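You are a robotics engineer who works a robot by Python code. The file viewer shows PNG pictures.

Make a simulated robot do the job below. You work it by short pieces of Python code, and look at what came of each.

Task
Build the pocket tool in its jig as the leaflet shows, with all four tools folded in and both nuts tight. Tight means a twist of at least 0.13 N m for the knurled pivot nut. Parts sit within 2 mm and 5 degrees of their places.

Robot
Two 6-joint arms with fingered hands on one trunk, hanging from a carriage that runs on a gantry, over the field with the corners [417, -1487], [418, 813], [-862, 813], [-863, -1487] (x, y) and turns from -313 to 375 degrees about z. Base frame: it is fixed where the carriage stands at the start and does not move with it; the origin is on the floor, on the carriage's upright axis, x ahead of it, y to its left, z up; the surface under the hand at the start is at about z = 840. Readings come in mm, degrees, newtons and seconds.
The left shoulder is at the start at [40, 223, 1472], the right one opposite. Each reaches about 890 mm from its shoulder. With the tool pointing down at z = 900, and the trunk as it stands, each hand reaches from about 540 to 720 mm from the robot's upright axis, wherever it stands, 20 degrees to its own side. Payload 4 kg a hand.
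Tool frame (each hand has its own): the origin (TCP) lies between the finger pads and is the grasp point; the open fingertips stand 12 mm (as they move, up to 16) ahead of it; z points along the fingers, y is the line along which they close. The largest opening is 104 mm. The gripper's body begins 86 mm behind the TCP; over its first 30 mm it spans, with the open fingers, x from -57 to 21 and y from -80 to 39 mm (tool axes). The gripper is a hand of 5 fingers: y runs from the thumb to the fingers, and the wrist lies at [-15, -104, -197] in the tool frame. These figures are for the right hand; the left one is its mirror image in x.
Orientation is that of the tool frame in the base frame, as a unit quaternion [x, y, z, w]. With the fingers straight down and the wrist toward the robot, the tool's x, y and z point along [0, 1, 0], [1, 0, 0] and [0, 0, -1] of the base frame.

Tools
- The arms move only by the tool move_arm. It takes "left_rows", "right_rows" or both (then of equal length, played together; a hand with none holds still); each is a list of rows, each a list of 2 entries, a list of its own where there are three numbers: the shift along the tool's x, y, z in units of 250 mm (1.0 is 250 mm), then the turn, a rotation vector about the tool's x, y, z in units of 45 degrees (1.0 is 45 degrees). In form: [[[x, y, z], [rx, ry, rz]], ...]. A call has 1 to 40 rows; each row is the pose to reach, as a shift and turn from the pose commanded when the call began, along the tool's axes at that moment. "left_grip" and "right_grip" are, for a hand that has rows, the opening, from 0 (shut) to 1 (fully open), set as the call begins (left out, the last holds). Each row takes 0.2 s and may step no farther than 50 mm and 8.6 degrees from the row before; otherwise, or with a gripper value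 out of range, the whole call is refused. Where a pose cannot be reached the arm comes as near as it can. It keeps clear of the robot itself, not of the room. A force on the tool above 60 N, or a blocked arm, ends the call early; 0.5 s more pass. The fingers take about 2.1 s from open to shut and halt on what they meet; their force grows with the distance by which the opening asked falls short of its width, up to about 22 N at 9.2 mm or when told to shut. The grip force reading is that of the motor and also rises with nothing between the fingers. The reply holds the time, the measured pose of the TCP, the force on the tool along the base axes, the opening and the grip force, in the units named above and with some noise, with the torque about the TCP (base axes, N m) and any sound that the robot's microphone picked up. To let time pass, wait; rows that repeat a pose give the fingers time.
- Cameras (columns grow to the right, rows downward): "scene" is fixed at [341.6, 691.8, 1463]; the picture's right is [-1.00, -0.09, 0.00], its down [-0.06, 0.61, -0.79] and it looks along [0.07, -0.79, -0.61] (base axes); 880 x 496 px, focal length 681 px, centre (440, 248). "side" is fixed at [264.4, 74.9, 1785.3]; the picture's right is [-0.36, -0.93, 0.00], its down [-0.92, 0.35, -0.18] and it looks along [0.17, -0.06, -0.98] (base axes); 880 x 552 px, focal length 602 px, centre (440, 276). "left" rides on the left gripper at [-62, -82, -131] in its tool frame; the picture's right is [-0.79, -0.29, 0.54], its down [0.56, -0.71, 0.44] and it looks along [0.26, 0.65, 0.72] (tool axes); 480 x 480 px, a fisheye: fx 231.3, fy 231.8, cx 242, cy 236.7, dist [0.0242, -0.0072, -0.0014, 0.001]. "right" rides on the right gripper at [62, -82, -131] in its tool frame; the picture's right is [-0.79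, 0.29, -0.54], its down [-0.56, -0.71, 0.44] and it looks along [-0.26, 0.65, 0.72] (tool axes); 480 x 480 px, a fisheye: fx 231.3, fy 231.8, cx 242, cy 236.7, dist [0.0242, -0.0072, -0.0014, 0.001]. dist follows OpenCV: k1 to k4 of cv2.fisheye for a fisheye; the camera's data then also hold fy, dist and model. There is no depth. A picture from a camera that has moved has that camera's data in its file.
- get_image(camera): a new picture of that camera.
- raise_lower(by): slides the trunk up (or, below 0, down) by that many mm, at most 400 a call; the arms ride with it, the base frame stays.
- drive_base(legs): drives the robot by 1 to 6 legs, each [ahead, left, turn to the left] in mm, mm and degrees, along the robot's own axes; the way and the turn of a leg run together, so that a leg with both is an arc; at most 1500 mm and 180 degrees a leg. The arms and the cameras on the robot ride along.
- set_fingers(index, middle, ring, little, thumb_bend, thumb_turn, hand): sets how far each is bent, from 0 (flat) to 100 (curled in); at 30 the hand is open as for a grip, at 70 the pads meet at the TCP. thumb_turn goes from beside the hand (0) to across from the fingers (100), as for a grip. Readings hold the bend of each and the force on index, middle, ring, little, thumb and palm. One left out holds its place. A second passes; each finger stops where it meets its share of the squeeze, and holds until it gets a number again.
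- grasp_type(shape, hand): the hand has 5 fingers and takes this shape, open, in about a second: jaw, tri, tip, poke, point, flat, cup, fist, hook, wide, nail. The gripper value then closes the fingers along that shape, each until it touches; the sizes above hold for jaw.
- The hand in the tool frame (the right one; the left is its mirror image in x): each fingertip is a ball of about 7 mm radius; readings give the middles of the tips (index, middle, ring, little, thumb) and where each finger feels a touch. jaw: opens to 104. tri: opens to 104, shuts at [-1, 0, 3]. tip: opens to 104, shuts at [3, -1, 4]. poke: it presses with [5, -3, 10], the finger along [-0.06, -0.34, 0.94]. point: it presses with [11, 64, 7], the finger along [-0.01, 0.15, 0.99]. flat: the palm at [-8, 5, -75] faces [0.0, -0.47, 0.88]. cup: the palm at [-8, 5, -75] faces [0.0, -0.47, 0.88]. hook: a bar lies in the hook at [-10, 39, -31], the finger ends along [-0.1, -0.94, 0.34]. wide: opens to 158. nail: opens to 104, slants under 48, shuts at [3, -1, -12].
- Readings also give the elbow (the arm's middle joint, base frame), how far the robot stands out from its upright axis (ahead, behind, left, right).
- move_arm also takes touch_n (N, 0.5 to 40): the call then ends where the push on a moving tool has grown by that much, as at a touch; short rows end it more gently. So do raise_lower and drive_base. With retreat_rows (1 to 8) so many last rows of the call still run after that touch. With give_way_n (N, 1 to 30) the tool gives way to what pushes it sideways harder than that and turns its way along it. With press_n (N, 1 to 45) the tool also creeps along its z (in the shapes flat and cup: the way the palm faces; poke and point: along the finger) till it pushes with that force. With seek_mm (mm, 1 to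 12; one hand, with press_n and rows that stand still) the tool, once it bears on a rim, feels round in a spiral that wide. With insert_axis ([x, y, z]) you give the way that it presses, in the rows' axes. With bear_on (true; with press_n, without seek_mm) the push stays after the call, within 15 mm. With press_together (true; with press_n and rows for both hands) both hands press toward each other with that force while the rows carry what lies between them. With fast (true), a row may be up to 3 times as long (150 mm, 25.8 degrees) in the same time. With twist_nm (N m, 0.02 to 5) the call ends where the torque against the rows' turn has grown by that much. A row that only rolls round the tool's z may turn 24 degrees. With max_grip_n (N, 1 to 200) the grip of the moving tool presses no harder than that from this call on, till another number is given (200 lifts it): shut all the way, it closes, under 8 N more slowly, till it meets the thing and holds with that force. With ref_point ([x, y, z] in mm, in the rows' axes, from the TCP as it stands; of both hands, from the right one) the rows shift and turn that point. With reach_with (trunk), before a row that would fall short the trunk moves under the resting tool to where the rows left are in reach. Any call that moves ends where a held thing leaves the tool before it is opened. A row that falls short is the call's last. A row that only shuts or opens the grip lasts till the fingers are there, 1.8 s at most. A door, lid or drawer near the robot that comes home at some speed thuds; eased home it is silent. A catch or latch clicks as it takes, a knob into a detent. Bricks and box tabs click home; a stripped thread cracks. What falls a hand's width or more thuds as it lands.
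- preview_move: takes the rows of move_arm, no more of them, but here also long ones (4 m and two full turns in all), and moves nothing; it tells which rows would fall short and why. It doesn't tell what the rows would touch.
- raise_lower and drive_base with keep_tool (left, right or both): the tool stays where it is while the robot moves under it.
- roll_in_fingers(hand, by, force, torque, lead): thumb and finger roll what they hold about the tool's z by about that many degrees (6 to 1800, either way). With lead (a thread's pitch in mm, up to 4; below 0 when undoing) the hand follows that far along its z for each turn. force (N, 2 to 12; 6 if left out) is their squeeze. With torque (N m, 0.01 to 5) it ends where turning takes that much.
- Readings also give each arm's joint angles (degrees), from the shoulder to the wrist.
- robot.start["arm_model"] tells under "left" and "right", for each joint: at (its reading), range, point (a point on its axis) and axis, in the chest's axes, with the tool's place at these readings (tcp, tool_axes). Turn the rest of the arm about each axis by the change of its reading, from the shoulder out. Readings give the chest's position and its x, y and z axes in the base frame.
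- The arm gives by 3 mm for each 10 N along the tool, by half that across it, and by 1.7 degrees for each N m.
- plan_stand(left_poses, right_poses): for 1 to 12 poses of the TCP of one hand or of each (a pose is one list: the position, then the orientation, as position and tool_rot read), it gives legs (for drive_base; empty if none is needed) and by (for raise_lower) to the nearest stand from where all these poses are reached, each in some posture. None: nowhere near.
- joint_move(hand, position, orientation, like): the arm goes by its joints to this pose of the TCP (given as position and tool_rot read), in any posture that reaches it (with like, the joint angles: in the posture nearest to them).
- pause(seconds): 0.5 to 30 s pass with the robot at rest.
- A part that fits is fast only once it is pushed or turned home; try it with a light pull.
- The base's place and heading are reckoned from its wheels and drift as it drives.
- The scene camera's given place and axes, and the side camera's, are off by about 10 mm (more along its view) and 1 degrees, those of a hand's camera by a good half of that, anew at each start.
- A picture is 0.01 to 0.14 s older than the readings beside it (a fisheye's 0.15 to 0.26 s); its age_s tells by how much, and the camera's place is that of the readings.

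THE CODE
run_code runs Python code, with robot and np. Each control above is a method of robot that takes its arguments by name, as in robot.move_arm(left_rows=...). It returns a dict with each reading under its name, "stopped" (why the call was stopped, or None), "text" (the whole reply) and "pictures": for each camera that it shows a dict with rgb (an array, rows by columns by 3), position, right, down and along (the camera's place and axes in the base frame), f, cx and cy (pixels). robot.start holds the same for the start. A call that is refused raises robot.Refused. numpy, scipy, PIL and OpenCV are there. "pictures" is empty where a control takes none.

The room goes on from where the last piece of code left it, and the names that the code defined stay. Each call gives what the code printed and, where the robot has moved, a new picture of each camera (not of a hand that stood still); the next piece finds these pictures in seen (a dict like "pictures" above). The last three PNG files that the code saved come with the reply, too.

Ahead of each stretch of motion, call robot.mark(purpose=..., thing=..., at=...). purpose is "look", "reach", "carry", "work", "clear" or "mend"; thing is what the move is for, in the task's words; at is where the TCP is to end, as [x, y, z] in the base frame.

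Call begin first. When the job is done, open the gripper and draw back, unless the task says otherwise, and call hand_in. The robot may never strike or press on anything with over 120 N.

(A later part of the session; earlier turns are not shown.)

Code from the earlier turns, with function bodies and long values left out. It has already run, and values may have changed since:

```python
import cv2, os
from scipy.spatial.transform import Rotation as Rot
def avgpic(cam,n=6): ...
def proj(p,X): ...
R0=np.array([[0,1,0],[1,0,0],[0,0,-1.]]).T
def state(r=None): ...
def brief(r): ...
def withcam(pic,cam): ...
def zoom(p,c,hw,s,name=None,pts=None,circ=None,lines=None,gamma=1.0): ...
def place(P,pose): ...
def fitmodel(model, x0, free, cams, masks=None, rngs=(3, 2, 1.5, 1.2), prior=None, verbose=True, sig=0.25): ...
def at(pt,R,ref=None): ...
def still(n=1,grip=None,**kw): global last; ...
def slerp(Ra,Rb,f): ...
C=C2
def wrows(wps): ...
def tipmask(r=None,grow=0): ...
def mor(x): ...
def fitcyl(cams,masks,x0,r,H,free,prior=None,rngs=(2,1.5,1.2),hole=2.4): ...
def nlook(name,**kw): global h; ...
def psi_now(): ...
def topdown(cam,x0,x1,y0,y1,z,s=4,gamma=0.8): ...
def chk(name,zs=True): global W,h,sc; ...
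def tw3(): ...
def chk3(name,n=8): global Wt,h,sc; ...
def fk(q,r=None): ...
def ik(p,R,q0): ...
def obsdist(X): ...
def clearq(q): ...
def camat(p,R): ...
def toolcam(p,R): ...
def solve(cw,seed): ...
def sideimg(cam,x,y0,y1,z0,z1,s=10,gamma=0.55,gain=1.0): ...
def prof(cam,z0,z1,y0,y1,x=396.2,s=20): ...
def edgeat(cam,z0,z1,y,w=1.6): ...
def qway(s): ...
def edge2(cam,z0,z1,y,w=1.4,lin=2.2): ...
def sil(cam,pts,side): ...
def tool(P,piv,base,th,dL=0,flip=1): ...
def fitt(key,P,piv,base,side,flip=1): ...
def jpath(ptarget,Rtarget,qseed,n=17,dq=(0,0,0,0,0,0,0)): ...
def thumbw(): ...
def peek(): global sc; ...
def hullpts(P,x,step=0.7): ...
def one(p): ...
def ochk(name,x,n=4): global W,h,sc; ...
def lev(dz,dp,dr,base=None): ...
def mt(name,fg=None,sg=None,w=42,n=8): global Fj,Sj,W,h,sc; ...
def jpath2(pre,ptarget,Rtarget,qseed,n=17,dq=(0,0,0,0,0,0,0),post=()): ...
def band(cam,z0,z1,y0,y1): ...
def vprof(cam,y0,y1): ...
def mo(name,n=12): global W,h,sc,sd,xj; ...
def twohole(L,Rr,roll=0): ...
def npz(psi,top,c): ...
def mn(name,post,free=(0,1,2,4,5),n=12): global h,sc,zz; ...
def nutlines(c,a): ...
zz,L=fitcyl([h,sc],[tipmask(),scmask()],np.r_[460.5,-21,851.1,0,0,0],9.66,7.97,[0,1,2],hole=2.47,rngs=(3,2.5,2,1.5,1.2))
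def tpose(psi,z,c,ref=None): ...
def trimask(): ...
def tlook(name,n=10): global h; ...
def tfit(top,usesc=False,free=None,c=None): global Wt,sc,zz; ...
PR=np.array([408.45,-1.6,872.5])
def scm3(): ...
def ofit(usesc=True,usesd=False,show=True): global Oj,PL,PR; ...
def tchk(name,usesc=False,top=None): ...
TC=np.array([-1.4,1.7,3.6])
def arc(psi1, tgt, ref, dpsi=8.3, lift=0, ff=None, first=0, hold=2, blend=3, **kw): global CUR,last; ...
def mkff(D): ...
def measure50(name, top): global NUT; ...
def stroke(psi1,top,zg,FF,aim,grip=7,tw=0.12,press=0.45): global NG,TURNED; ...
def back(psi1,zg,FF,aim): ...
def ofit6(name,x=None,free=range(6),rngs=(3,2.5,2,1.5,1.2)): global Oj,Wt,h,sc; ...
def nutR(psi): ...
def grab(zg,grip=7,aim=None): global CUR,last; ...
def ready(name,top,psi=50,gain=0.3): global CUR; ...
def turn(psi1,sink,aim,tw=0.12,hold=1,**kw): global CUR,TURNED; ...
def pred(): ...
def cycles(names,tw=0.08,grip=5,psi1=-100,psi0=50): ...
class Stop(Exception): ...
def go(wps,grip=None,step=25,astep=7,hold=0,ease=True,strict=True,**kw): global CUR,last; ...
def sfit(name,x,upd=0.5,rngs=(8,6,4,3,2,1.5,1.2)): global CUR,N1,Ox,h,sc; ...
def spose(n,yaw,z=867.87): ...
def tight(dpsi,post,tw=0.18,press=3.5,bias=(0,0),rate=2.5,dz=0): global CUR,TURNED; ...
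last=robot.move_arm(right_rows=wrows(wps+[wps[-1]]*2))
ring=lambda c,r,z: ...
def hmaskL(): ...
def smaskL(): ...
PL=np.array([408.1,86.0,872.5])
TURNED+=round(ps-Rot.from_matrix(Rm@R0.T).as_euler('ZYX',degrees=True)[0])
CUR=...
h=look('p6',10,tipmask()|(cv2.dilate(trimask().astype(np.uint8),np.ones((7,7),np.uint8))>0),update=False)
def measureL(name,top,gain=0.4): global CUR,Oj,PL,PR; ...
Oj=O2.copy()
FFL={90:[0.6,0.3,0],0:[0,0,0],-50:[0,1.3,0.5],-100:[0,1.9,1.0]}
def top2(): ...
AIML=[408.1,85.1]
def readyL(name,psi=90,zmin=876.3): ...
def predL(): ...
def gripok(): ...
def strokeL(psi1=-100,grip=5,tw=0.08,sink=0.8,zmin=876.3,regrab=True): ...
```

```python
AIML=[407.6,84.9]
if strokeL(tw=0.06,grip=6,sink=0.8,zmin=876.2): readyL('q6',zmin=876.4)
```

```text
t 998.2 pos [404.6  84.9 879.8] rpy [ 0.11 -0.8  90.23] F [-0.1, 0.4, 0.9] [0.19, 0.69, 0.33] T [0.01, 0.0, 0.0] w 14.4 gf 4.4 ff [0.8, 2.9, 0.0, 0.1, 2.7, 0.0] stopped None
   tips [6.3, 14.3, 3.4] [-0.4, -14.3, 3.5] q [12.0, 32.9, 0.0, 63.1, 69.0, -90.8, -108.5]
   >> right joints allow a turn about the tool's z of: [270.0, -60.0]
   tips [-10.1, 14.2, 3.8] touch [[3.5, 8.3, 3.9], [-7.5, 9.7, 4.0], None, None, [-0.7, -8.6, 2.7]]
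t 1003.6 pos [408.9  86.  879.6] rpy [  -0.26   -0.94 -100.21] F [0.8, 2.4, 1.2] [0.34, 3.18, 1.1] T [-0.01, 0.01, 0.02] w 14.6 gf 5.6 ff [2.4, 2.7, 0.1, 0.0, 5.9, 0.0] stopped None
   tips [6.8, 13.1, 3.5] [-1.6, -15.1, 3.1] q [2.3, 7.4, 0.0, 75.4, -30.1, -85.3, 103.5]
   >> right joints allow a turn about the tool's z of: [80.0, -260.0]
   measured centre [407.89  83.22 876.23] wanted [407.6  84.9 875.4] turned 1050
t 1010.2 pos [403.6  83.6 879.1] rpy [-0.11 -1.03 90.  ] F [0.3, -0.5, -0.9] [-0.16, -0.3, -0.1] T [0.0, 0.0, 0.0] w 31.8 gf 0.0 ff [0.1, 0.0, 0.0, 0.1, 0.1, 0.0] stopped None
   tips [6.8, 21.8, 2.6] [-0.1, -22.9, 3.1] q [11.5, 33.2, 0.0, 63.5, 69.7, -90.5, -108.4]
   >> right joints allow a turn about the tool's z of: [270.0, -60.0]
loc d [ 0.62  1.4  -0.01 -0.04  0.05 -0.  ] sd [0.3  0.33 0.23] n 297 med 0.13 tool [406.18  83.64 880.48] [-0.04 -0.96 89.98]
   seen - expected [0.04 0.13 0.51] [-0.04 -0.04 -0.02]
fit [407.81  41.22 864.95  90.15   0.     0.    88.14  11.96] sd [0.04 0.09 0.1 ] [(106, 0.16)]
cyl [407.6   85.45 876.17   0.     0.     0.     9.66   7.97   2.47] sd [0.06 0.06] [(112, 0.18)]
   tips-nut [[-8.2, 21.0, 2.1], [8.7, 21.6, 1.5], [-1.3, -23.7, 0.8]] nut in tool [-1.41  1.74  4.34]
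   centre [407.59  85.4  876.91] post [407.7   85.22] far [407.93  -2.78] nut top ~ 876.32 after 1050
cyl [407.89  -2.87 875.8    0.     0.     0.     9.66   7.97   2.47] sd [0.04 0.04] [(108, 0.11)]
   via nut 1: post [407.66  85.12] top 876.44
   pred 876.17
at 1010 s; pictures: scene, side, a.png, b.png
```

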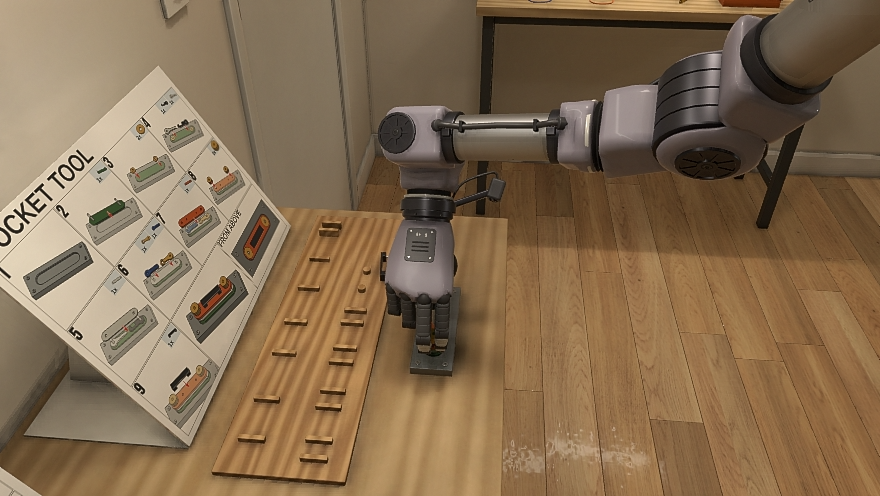

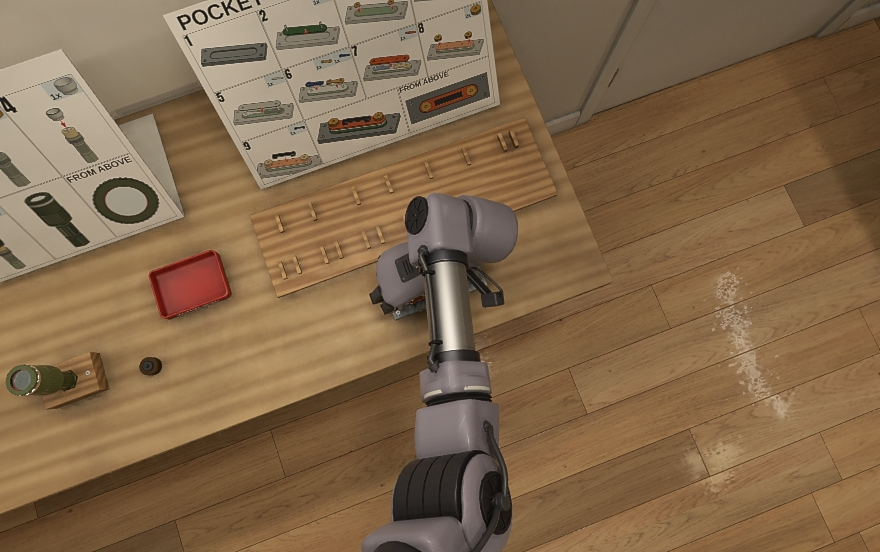

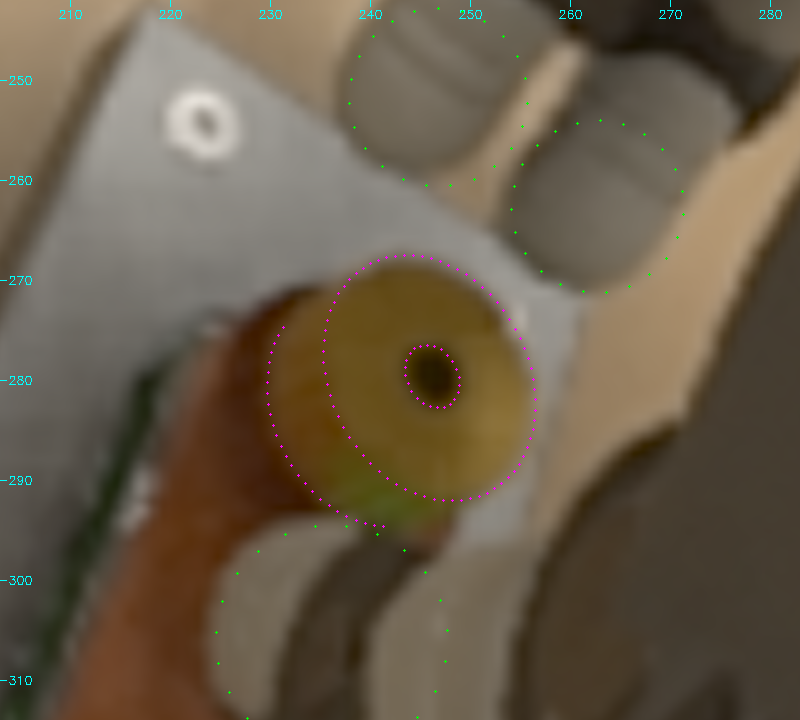

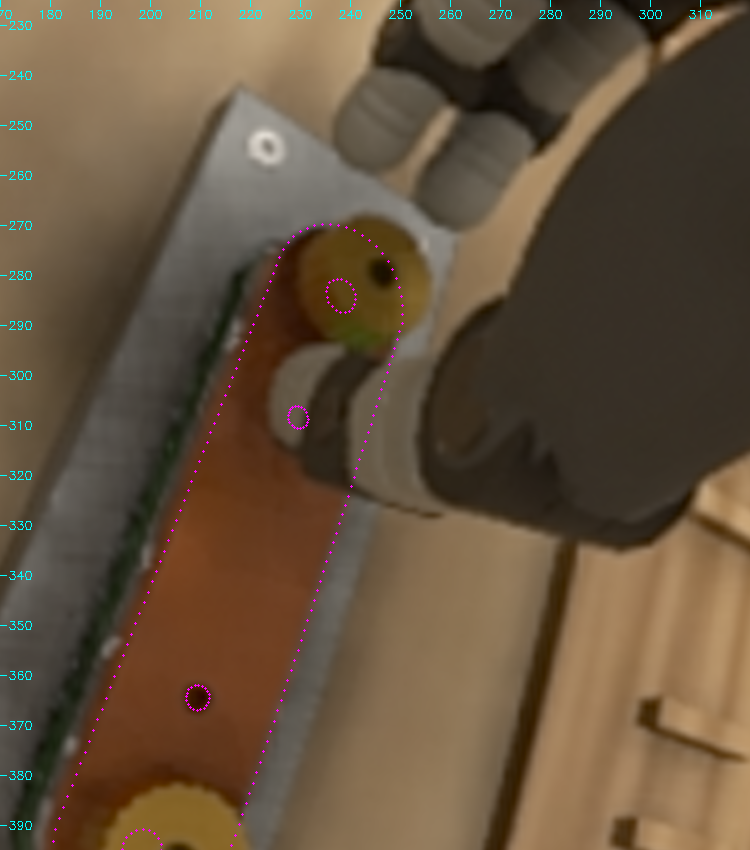

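```python
def turn2(psi1,pre,sink,aim,tw,ff=None,dpsi=7.0,blend=5,**kw):
    global last,CUR,TURNED
    psi0=psi_now(); g0=CUR[0]+CUR[1]@TC; dR=CUR[1]@nutR(psi0).T; ff=ff or (lambda p:np.zeros(3))
    n=int(np.ceil(abs(psi1-psi0)/dpsi))+1; w=np.ones(n); w[0]=w[-1]=0.5; s=np.cumsum(w)/w.sum(); wps=[]; tr=[]
    for k,f in enumerate(s):
        fx=min(1,(k+1)/blend); ps=psi0+(psi1-psi0)*f
        p=np.r_[g0[:2]+(np.array(aim)-g0[:2])*fx,g0[2]-pre*min(1,(k+1)/2)-sink*f]; R=slerp(dR,np.eye(3),fx)@nutR(ps)
        wps.append(at(p-(ff(ps)-ff(psi0)),R,ref=TC)); tr.append((ps,at(p,R,ref=TC)))
    last=robot.move_arm(right_rows=wrows(wps+[wps[-1]]*2),twist_nm=tw,**kw); brief(last)
    pm,Rm=state(); ps1=Rot.from_matrix(Rm@R0.T).as_euler('ZYX',degrees=True)[0]; TURNED+=round(psi0-ps1)
    if last['stopped']:
        k=int(np.argmin([abs(a-ps1) for a,b in tr])); c=tr[k][1][0]+tr[k][1][1]@TC; CUR=list(at(c,Rm,ref=TC))
    else: CUR=list(tr[-1][1])
    print('   turned',TURNED,last['right_fingertips'],last.get('right_touch'))
    return last['stopped']
def lookL(name,gain=0.5):
    global h,Oj,PL,PR,CUR
    E=[CUR[0].copy(),CUR[1].copy()]; tlook(name); c=CUR[0]+CUR[1]@TC; Wt=tw3()
    m=np.zeros((480,480),np.uint8)
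    for P_ in place(np.array([[-44,0],[44,0]]),Oj):
        u=proj(h,np.r_[P_[:2],872.]); cv2.circle(m,(int(u[0]),int(u[1])),17,1,-1)
    x=Oj.copy(); x[2]=864.95; x[4]=x[5]=0
    Oj=fitmodel(mor,x,[0,1,3],[h],[tipmask()|trimask()|(m>0)],rngs=(4,3,2,1.5,1.2),prior={0:2,1:2,3:2}); a=place(np.array([[-44,0],[44,0]]),Oj)
    PR=np.r_[a[0,:2],872.5]; PL=np.r_[a[1,:2],872.5]; print('   centre',c,'PR',PR[:2],'PL',PL[:2],'tips z',Wt[:,2])
    u=proj(h,np.r_[Oj[:2],868.]); zoom(h,(round((u[0]*2+243)/3),round((u[1]*2+280)/3)),(85,85),5,'a.png',gamma=0.7,lines=[place(mor(Oj)[0],Oj)])
    CUR=[E[0]+gain*(CUR[0]-E[0]),slerp(E[1],CUR[1],gain)]
grab(876.3,grip=6,aim=[PL[0],PL[1]+0.2])
if not gripok(): still(1)
assert gripok() and not last['stopped']
turn2(-100,0.9,0.4,[407.4,85.4],0.06,ff=mkff(FFL))
lookL('q7')
```

```text
t 1012.3 pos [405.6  84.4 880.1] rpy [-0.11 -1.03 90.  ] F [-0.4, 0.8, 0.7] [-0.11, 0.35, 0.27] T [0.01, -0.03, -0.02] w 13.1 gf 4.8 ff [2.0, 2.4, 0.0, 0.0, 4.0, 0.0] stopped None
   tips [6.4, 13.5, 4.3] [-0.5, -13.0, 3.3] q [11.8, 33.1, 0.0, 63.1, 69.5, -90.4, -108.6]
   >> right joints allow a turn about the tool's z of: [270.0, -60.0]
   tips [-9.7, 15.1, 4.7] touch [[3.9, 9.5, 4.2], [-7.9, 9.6, 4.1], None, None, [-1.2, -7.5, 3.6]]
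t 1018.7 pos [409.1  86.7 878.8] rpy [  0.08  -0.91 -99.87] F [1.5, 3.0, 2.2] [1.78, 2.86, 3.18] T [0.02, -0.04, 0.02] w 12.4 gf 6.3 ff [3.3, 2.7, 0.1, 0.0, 7.5, 0.1] stopped None
   tips [7.5, 11.0, 3.9] [-0.2, -14.4, 2.3] q [2.1, 7.3, 0.0, 75.6, -30.2, -85.0, 103.5]
   >> right joints allow a turn about the tool's z of: [80.0, -260.0]
   turned 1240 [[7.5, 11.0, 3.9], [-9.4, 13.4, 4.5], [-27.4, -3.9, -64.8], [-43.0, -7.4, -70.8], [-0.2, -14.4, 2.3]] [[3.1, 8.1, 4.5], [-6.5, 10.8, 3.5], None, None, [0.7, -8.4, 3.1]]
loc d [-0.5  -0.    0.87  0.04  0.01 -0.06] sd [0.27 0.33 0.26] n 417 med 0.18 tool [408.91  86.54 878.1 ] [  -0.     -0.76 -100.06]
   seen - expected [-0.17 -0.35 -0.47] [ 0.23 -0.04 -0.06]
fit [407.95  42.06 864.95  90.93   0.     0.    88.14  11.96] sd [0.06 0.19 0.15] [(64, 0.12)]
   centre [407.23  85.06 874.52] PR [408.66  -1.93] PL [407.24  86.06] tips z [874.36 873.79 875.62]
at 1019 s; pictures: scene, right, side, a.png
```

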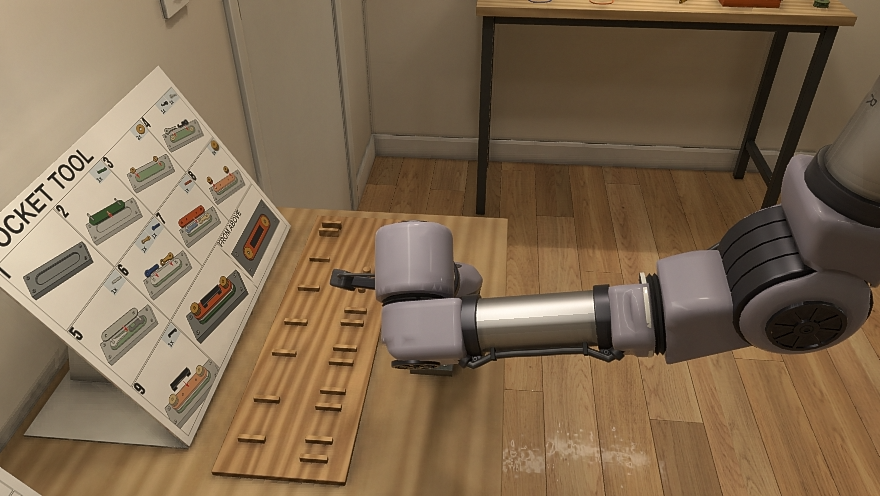

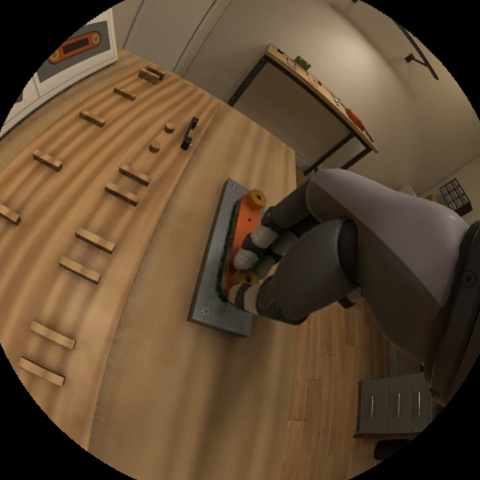

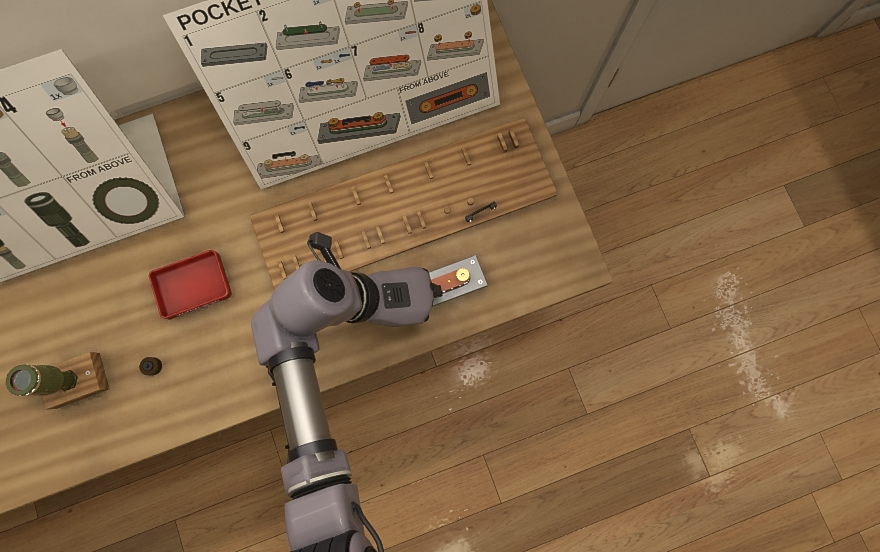

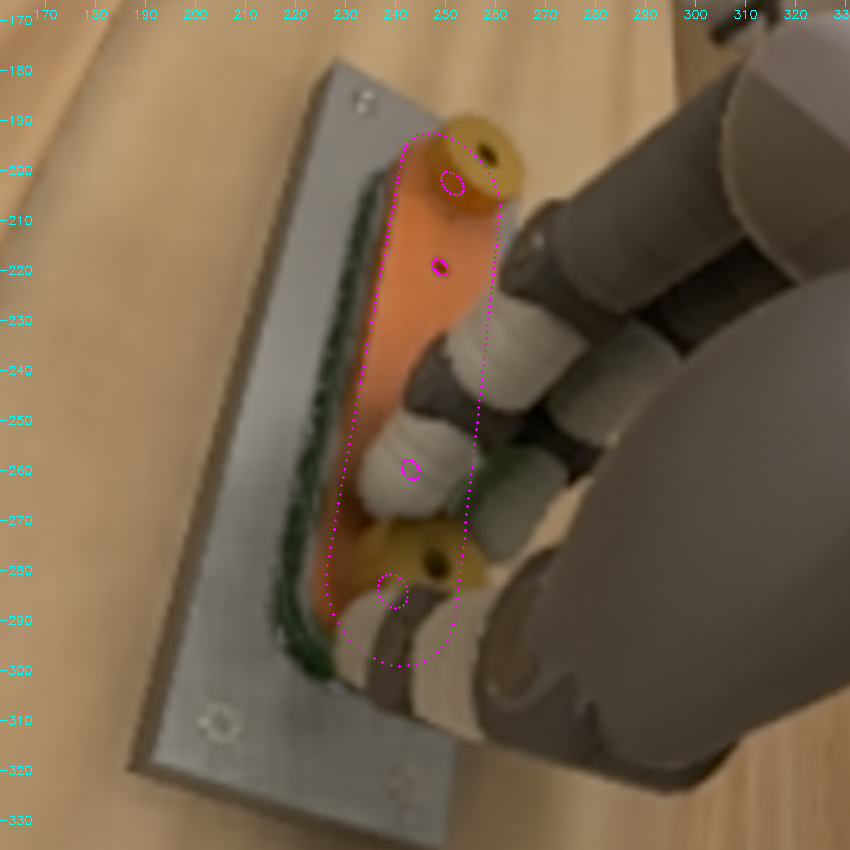

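```python
def predL(): return max(878.7-TURNED/360*0.8,875.8)
ok=readyL('q8',zmin=876.5)
assert ok
grab(876.4,grip=6,aim=[PL[0],PL[1]+0.2])
if not gripok(): still(1)
assert gripok() and not last['stopped']
turn2(-40,1.0,0.2,[407.6,85.6],0.06,ff=mkff(FFL),dpsi=6)
lookL('q9')
```

```text
t 1026.2 pos [404.8  86.2 879.9] rpy [ 0.11 -1.15 90.46] F [0.6, 0.1, -0.9] [-0.41, 0.33, -0.16] T [0.0, 0.01, 0.01] w 28.4 gf 0.0 ff [0.0, 0.0, 0.0, 0.1, 0.0, 0.1] stopped None
   tips [7.1, 21.9, 4.0] [-0.4, -23.4, 3.2] q [11.9, 33.0, 0.0, 63.2, 69.4, -90.9, -108.6]
   >> right joints allow a turn about the tool's z of: [270.0, -60.0]
loc d [ 0.01  1.31  0.81 -0.03 -0.01 -0.08] sd [0.3  0.33 0.24] n 293 med 0.12 tool [406.26  84.63 880.04] [ 0.16 -1.15 90.28]
   seen - expected [ 0.43  0.23 -0.03] [0.15 0.16 0.28]
fit [407.73  41.55 864.95  90.22   0.     0.    88.14  11.96] sd [0.05 0.09 0.11] [(97, 0.17)]
cyl [407.24  85.36 875.94   0.     0.     0.     9.66   7.97   2.47] sd [0.06 0.06] [(113, 0.17)]
   tips-nut [[-8.2, 22.2, 0.6], [8.6, 22.7, 0.2], [-0.5, -23.1, 0.4]] nut in tool [-1.    0.64  4.11]
   centre [407.64  86.41 876.47] post [407.56  85.55] far [407.89  -2.45] nut top ~ 875.53 after 1240
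cyl [407.94  -2.68 875.8    0.     0.     0.     9.66   7.97   2.47] sd [0.04 0.04] [(112, 0.13)]
   via nut 1: post [407.6   85.32] top 875.73
   pred 875.94
t 1027.4 pos [404.8  85.1 880.7] rpy [ 0.11 -1.03 90.23] F [-0.2, -1.5, -0.6] [0.06, -0.07, 0.36] T [0.0, 0.03, -0.04] w 11.5 gf 4.8 ff [2.0, 2.8, 0.1, 0.0, 5.2, 0.0] stopped None
   tips [6.7, 14.0, 4.4] [0.8, -13.1, 3.4] q [11.9, 33.0, 0.0, 63.1, 69.4, -90.9, -108.6]
   >> right joints allow a turn about the tool's z of: [270.0, -60.0]
   tips [-9.2, 14.5, 4.3] touch [[3.7, 9.5, 3.9], [-9.1, 9.4, 3.8], None, None, [-3.2, -6.9, 4.1]]
t 1032.5 pos [406.   87.2 880.5] rpy [  0.08  -0.92 -40.1 ] F [2.8, 3.4, 1.8] [1.03, 2.67, 2.28] T [-0.03, 0.0, 0.0] w 9.3 gf 6.1 ff [3.8, 3.2, 0.0, 0.1, 6.5, 0.0] stopped None
   tips [7.0, 12.1, 3.8] [-0.5, -12.6, 3.9] q [-14.8, 16.4, 0.0, 91.3, -14.7, -49.9, 54.6]
   >> right joints allow a turn about the tool's z of: [140.0, -200.0]
   turned 1370 [[7.0, 12.1, 3.8], [-10.5, 13.3, 5.0], [-26.4, -4.5, -65.4], [-42.8, -7.4, -69.9], [-0.5, -12.6, 3.9]] [[3.9, 8.7, 4.0], [-7.0, 10.2, 3.7], None, None, [-0.9, -8.2, 4.7]]
loc d [-0.27  0.84 -0.93 -0.09 -0.02  0.13] sd [0.28 0.34 0.33] n 339 med 0.24 tool [406.39  87.88 880.33] [ -0.05  -0.91 -40.02]
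   seen - expected [-0.76  0.08  1.56] [ 0.02  0.1  -0.02]
fit [406.59  43.81 864.95  91.06   0.     0.    88.14  11.96] sd [1.24 0.28 1.59] [(10, 0.23)]
   centre [406.83  85.68 876.76] PR [407.4   -0.19] PL [405.77  87.8 ] tips z [876.73 875.57 876.25]
at 1033 s; pictures: scene, right, side, b.png, a.png
```

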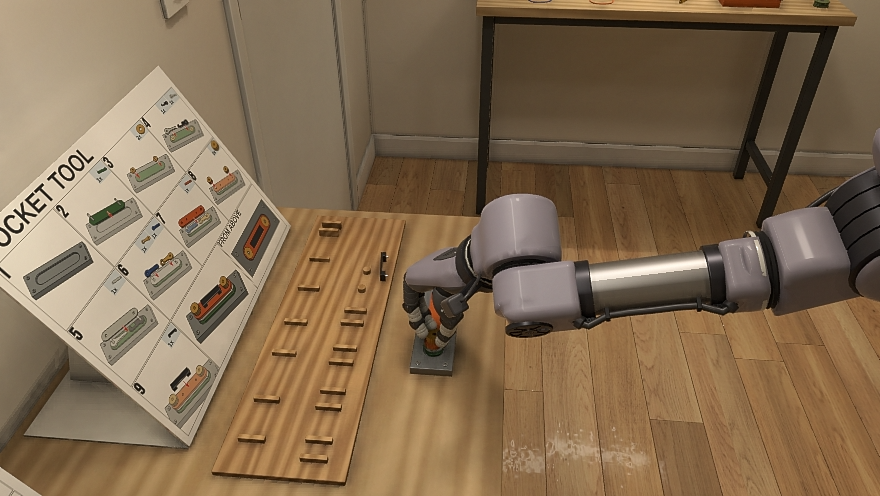

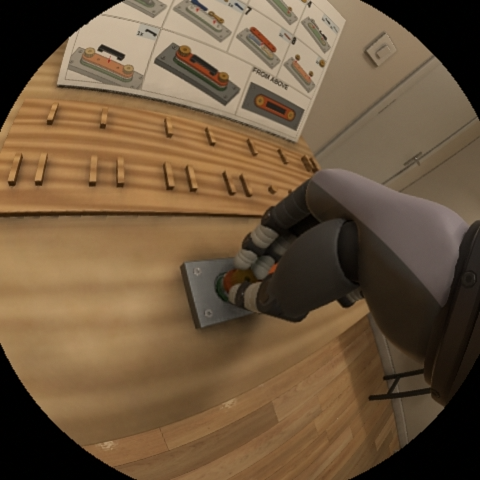

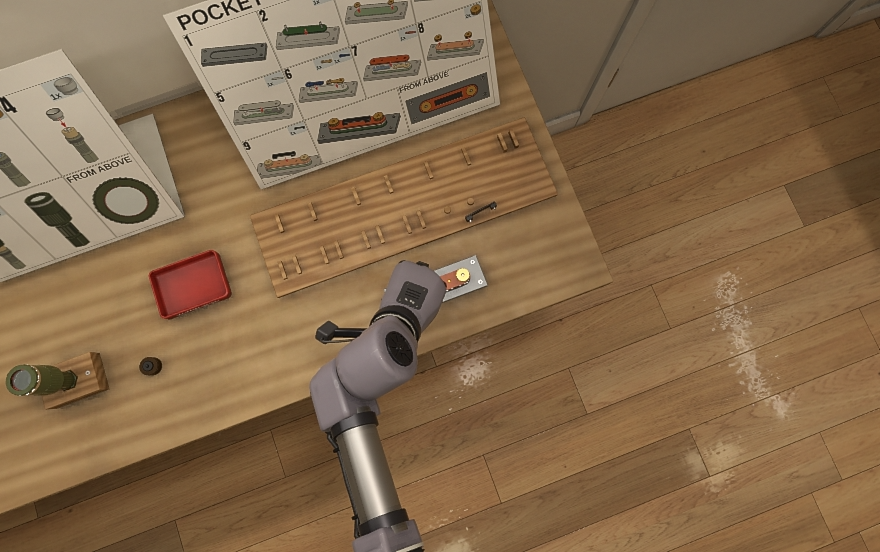

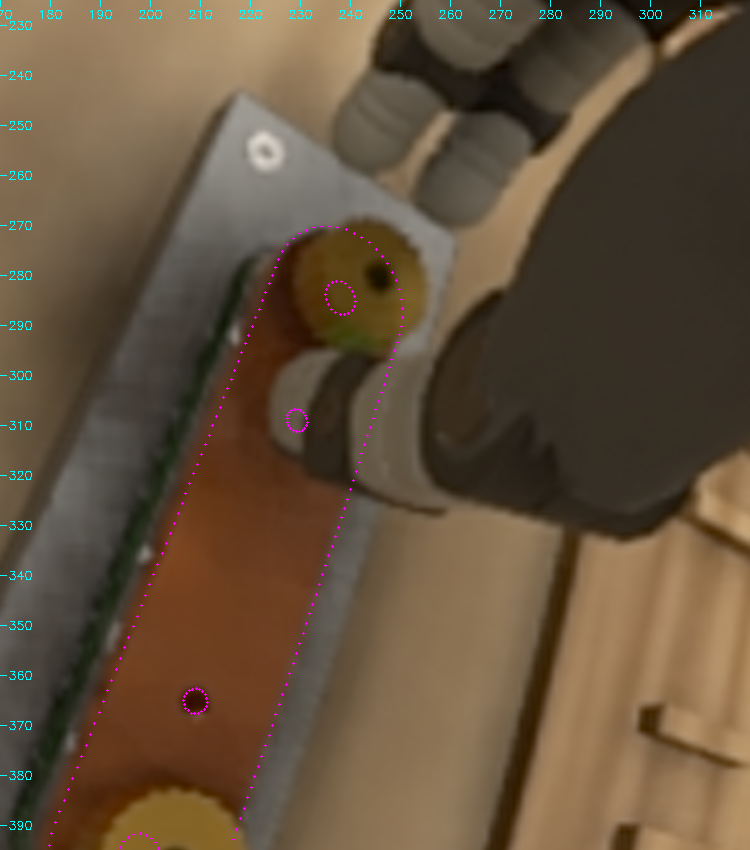

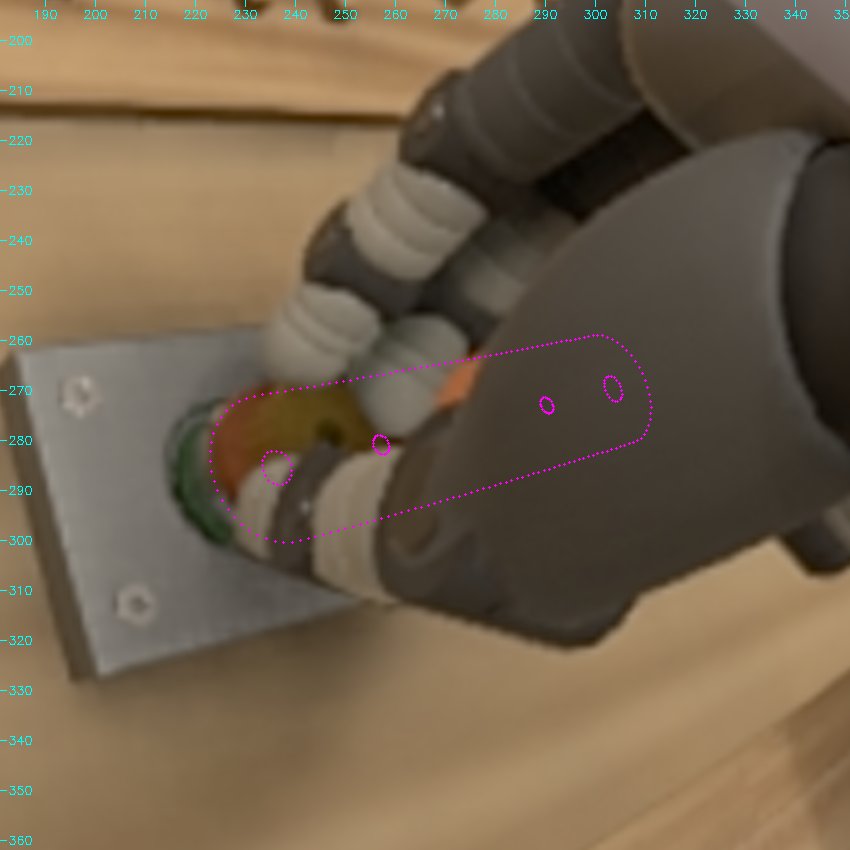

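```python
Oj=np.array([407.73,41.55,864.95,90.22,0,0,88.14,11.96])
sd=withcam(avgpic('side',12),C['side']); sc=withcam(avgpic('scene',12),C['scene'])
zoom(sd,(455,280),(35,28),12,'a.png',gamma=0.9,lines=[place(mor(Oj)[0],Oj)])
zoom(sc,(432,335),(30,32),13,'b.png',gamma=0.7,lines=[place(mor(Oj)[0],Oj)])
for i in range(2):
    last=robot.pause(seconds=0.5); brief(last)
print(last['text'])
```

```text
t 1033.0 pos [406.   87.2 880.5] rpy [  0.08  -0.92 -40.1 ] F [1.1, 2.6, 2.2] [1.49, 3.34, 2.6] T [0.02, -0.03, 0.02] w 9.3 gf 5.7 ff [3.7, 3.3, 0.1, 0.0, 6.6, 0.0] stopped None
   tips [7.0, 12.1, 3.8] [-0.5, -12.6, 3.9] q [-14.8, 16.4, 0.0, 91.3, -14.7, -49.9, 54.6]
t 1033.5 pos [406.   87.2 880.5] rpy [  0.08  -0.92 -40.1 ] F [1.4, 3.1, 1.6] [1.32, 2.91, 2.0] T [0.0, 0.01, 0.04] w 9.3 gf 6.4 ff [3.7, 3.4, 0.0, 0.0, 6.7, 0.1] stopped None
   tips [7.0, 12.1, 3.8] [-0.5, -12.6, 3.9] q [-14.7, 16.4, 0.0, 91.3, -14.7, -49.9, 54.6]
time: 1033.5
left_position: [599.7, 830.7, 1100.1]
left_tool_rot: [0.71, 0.704, 0.0, 0.0]
left_ft_force: [-0.3, 0.3, 0.0]
left_mean force: [0.34, 0.12, -0.05]
left_wrist_torque: [0.0, -0.03, 0.0]
left_grip_width: 103.7
left_grasp_force: 0.0
left_shape: jaw
left_bend: [30.0, 30.0, 30.0, 30.0, 30.0, 98.0]
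left_finger forces: [0.1, 0.0, 0.0, 0.1, 0.0, 0.1]
left_fingertips: [[-10.4, 58.2, 2.9], [9.8, 59.4, 3.6], [31.0, 59.3, -0.5], [55.0, 55.0, -19.0], [0.1, -59.7, 2.0]]
left_joint angles: [19.4, 7.0, 0.0, 102.3, 6.7, -84.6, 1.5]
left_elbow: [213.1, 792.0, 1156.2]
right_position: [406.0, 87.2, 880.5]
right_tool_rot: [0.907, 0.422, 0.004, 0.007]
right_ft_force: [1.4, 3.1, 1.6]
right_mean force: [1.32, 2.91, 2.0]
right_wrist_torque: [0.0, 0.01, 0.04]
right_grip_width: 9.3
right_grasp_force: 6.4
right_shape: tri
right_bend: [66.0, 64.0, 100.0, 100.0, 67.0, 100.0]
right_finger forces: [3.7, 3.4, 0.0, 0.0, 6.7, 0.1]
right_fingertips: [[7.0, 12.1, 3.8], [-10.5, 13.3, 5.0], [-26.4, -4.5, -65.4], [-42.8, -7.4, -69.9], [-0.5, -12.6, 3.9]]
right_touch: [[3.5, 9.7, 3.5], [-7.1, 10.8, 4.4], -, -, [-0.5, -8.3, 3.2]]
right_joint angles: [-14.7, 16.4, 0.0, 91.3, -14.7, -49.9, 54.6]
right_elbow: [9.4, 208.2, 1143.1]
trunk travel left (down, up): [-724.0, 76.0]
robot x, y, heading: [28.8, 527.2, -0.3]
stands out: [643.0, 94.0, 371.0, 499.0]
chest position: [30.5, 529.0, 1471.5]
chest axes: [[1.0, -0.0097, 0.0003], [0.0097, 1.0, 0.0003], [-0.0003, -0.0003, 1.0]]
at 1034 s; pictures: scene, side, a.png, b.png
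```

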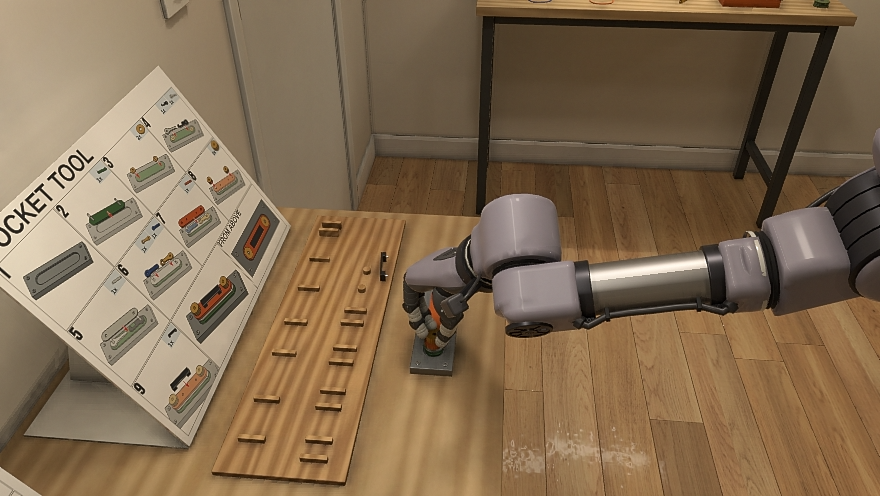

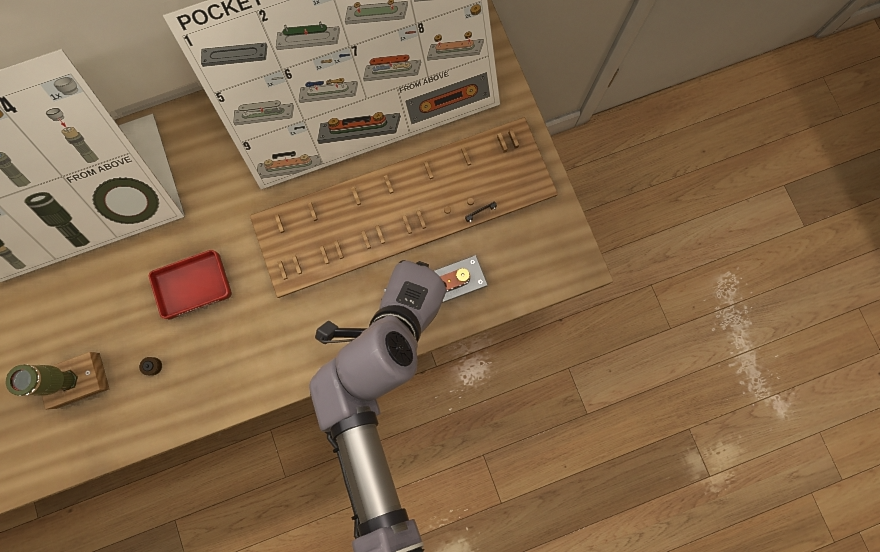

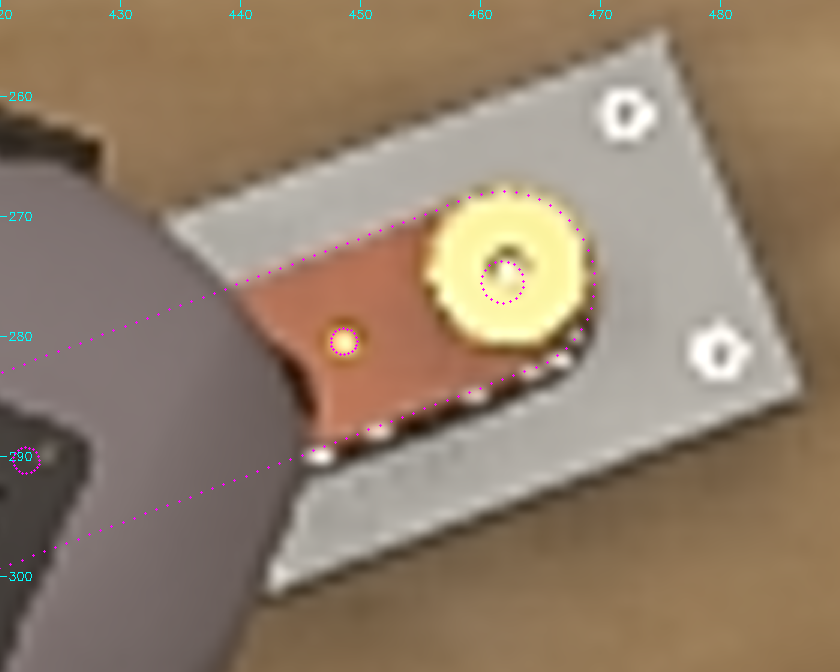

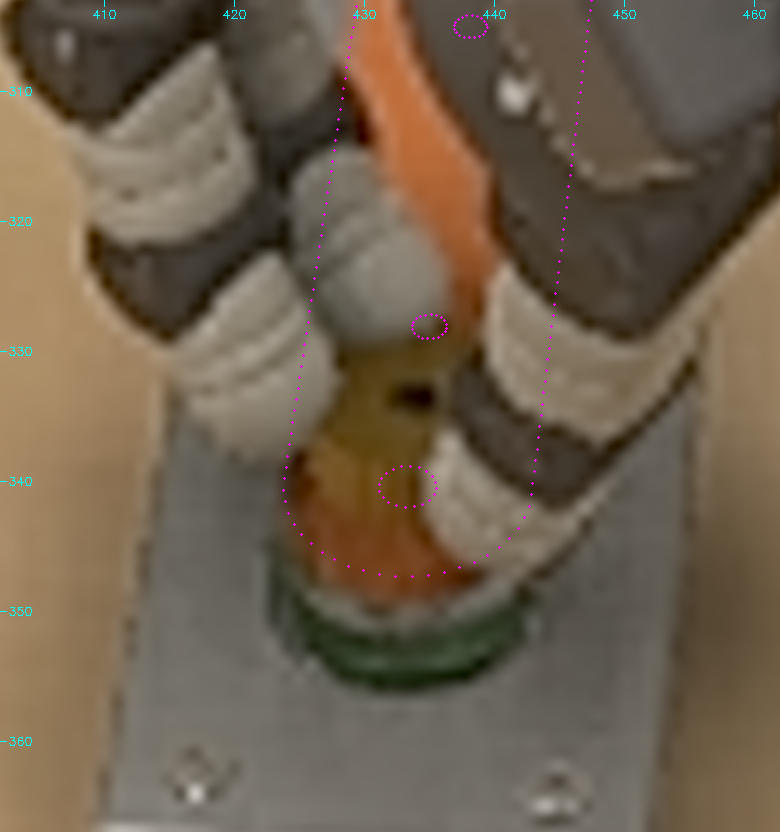

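```python
c=CUR[0]+CUR[1]@TC; print(c)
turn2(-105,0.2,0.1,[c[0]+0.4,c[1]+0.5],0.05,ff=mkff(FFL),dpsi=5)
lookL('q10')
for i in range(1):
    last=robot.pause(seconds=0.5); brief(last)
```

```text
[407.22  85.64 875.98]
t 1036.8 pos [408.9  86.4 879.1] rpy [   0.05   -1.27 -105.06] F [-0.3, 0.1, 3.2] [0.46, 0.81, 2.78] T [0.02, 0.0, 0.03] w 9.1 gf 5.9 ff [3.5, 4.5, 0.0, 0.0, 6.4, 0.0] stopped None
   tips [6.9, 12.4, 4.2] [-0.5, -12.6, 3.8] q [4.1, 6.9, 0.0, 73.4, -30.2, -87.9, 107.4]
   >> right joints allow a turn about the tool's z of: [70.0, -260.0]
   turned 1435 [[6.9, 12.4, 4.2], [-10.5, 13.3, 5.0], [-26.4, -4.5, -65.4], [-42.8, -7.4, -69.9], [-0.5, -12.6, 3.8]] [[3.1, 9.0, 5.0], [-7.1, 10.2, 4.0], None, None, [-1.2, -7.7, 4.0]]
loc d [ 0.43  0.14  0.42 -0.02 -0.   -0.05] sd [0.28 0.35 0.26] n 422 med 0.22 tool [409.33  86.7  878.68] [  -0.07   -1.18 -105.12]
   seen - expected [-0.09 -0.78 -0.57] [-0.16  0.12 -0.12]
fit [408.07  42.01 864.95  90.91   0.     0.    88.14  11.96] sd [0.06 0.16 0.15] [(73, 0.15)]
   centre [407.51  85.36 875.11] PR [408.77  -1.99] PL [407.37  86.  ] tips z [874.75 873.99 874.64]
t 1037.4 pos [409.   86.4 879. ] rpy [  -0.06   -1.28 -105.06] F [0.0, -0.1, 2.3] [0.55, 0.42, 2.15] T [0.01, -0.03, 0.0] w 9.1 gf 5.8 ff [3.5, 4.6, 0.0, 0.0, 6.3, 0.0] stopped None
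   tips [6.9, 12.4, 4.2] [-0.5, -12.6, 3.8] q [4.1, 6.9, 0.0, 73.4, -30.2, -87.8, 107.3]
at 1037 s; pictures: scene, right, side, a.png
```

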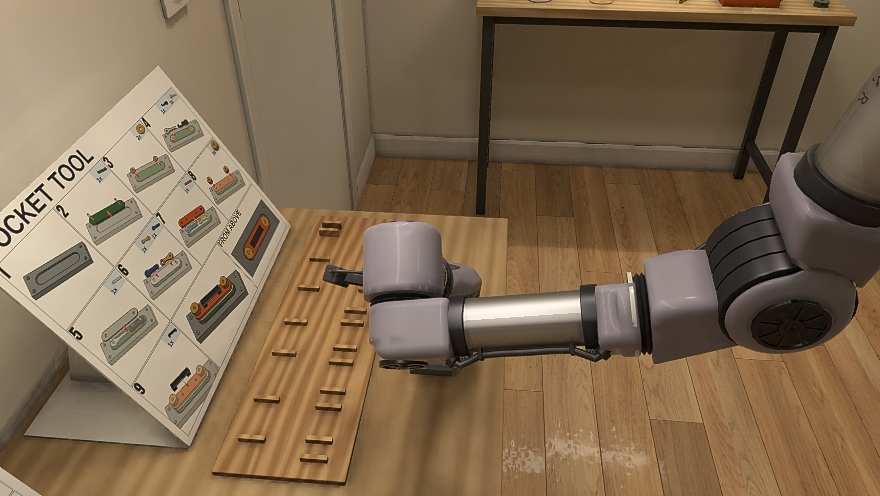

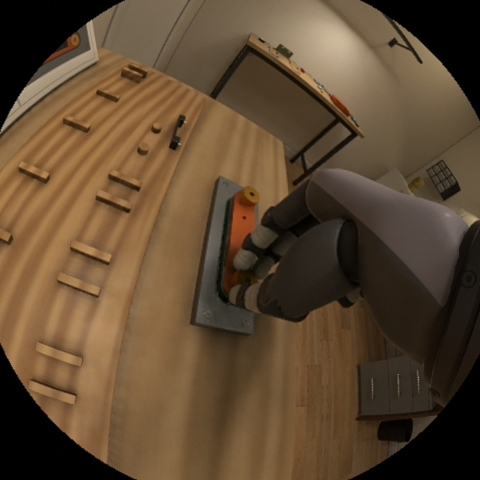

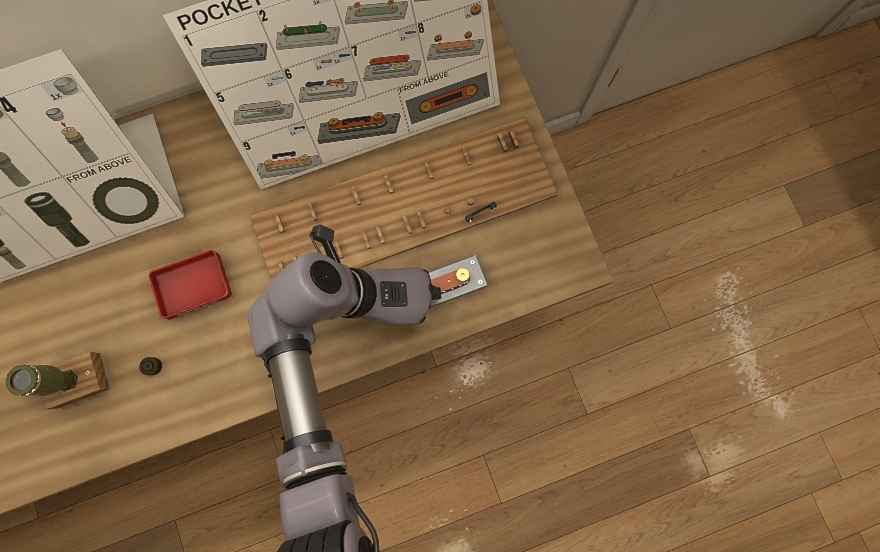

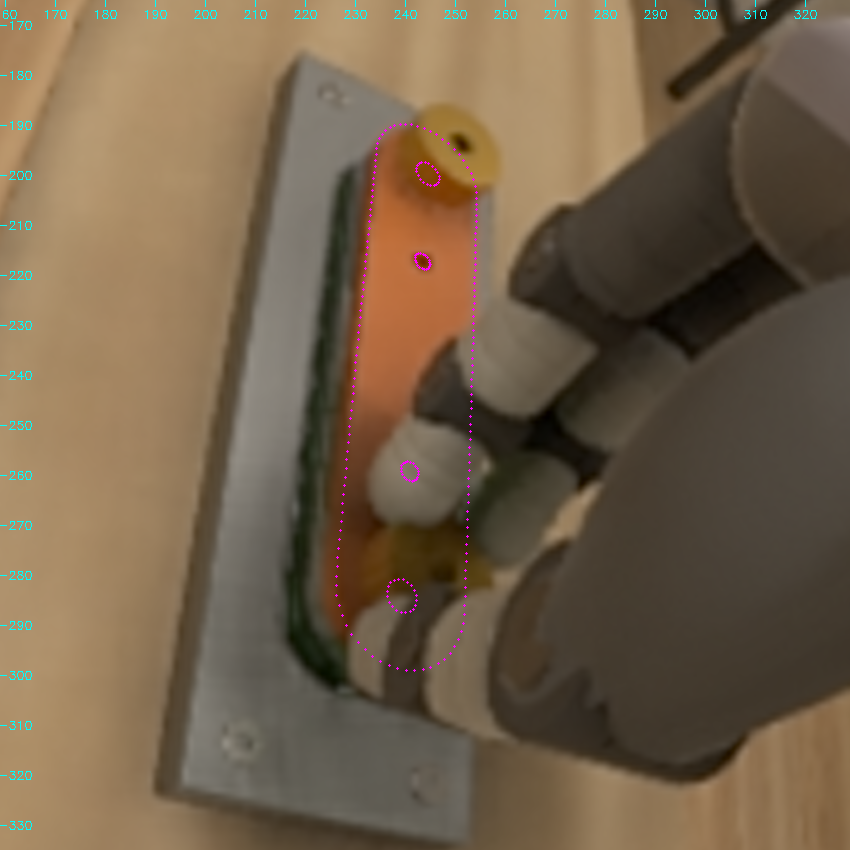

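```python
def predL(): return max(878.5-TURNED/360*0.78,875.0)
ok=readyL('q11',zmin=876.0); print(ok)
```

```text
t 1044.3 pos [406.8  85.7 879.3] rpy [-0.   -1.15 90.23] F [0.2, 0.3, -1.2] [-0.09, 0.01, 0.14] T [0.01, 0.01, 0.04] w 30.0 gf 0.0 ff [0.1, 0.0, 0.1, 0.0, 0.0, 0.0] stopped None
   tips [6.4, 21.4, 3.4] [0.1, -23.2, 2.6] q [11.9, 32.8, 0.0, 63.1, 69.2, -90.7, -108.6]
   >> right joints allow a turn about the tool's z of: [270.0, -60.0]
loc d [-1.21 -0.74 -0.1   0.05 -0.07 -0.12] sd [0.3  0.33 0.23] n 297 med 0.13 tool [406.31  84.93 879.93] [-0.19 -0.97 90.09]
   seen - expected [0.34 0.59 0.36] [-0.03 -0.19  0.09]
fit [407.76  41.03 864.95  90.32   0.     0.    88.14  11.96] sd [0.04 0.1  0.09] [(108, 0.17)]
cyl [407.45  85.36 875.39   0.     0.     0.     9.66   7.97   2.47] sd [0.06 0.06] [(107, 0.17)]
   tips-nut [[-7.6, 22.0, 1.5], [8.9, 22.4, 1.2], [-1.2, -22.6, 1.6]] nut in tool [-1.12  0.35  4.55]
   centre [407.72  86.7  876.37] post [407.51  85.03] far [408.    -2.97] nut top ~ 875.67 after 1435
cyl [407.96  -2.94 875.8    0.     0.     0.     9.66   7.97   2.47] sd [0.04 0.04] [(118, 0.13)]
   via nut 1: post [407.47  85.05] top 875.67
   pred 875.39
True
at 1044 s; pictures: scene, right, side, a.png, b.png
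```

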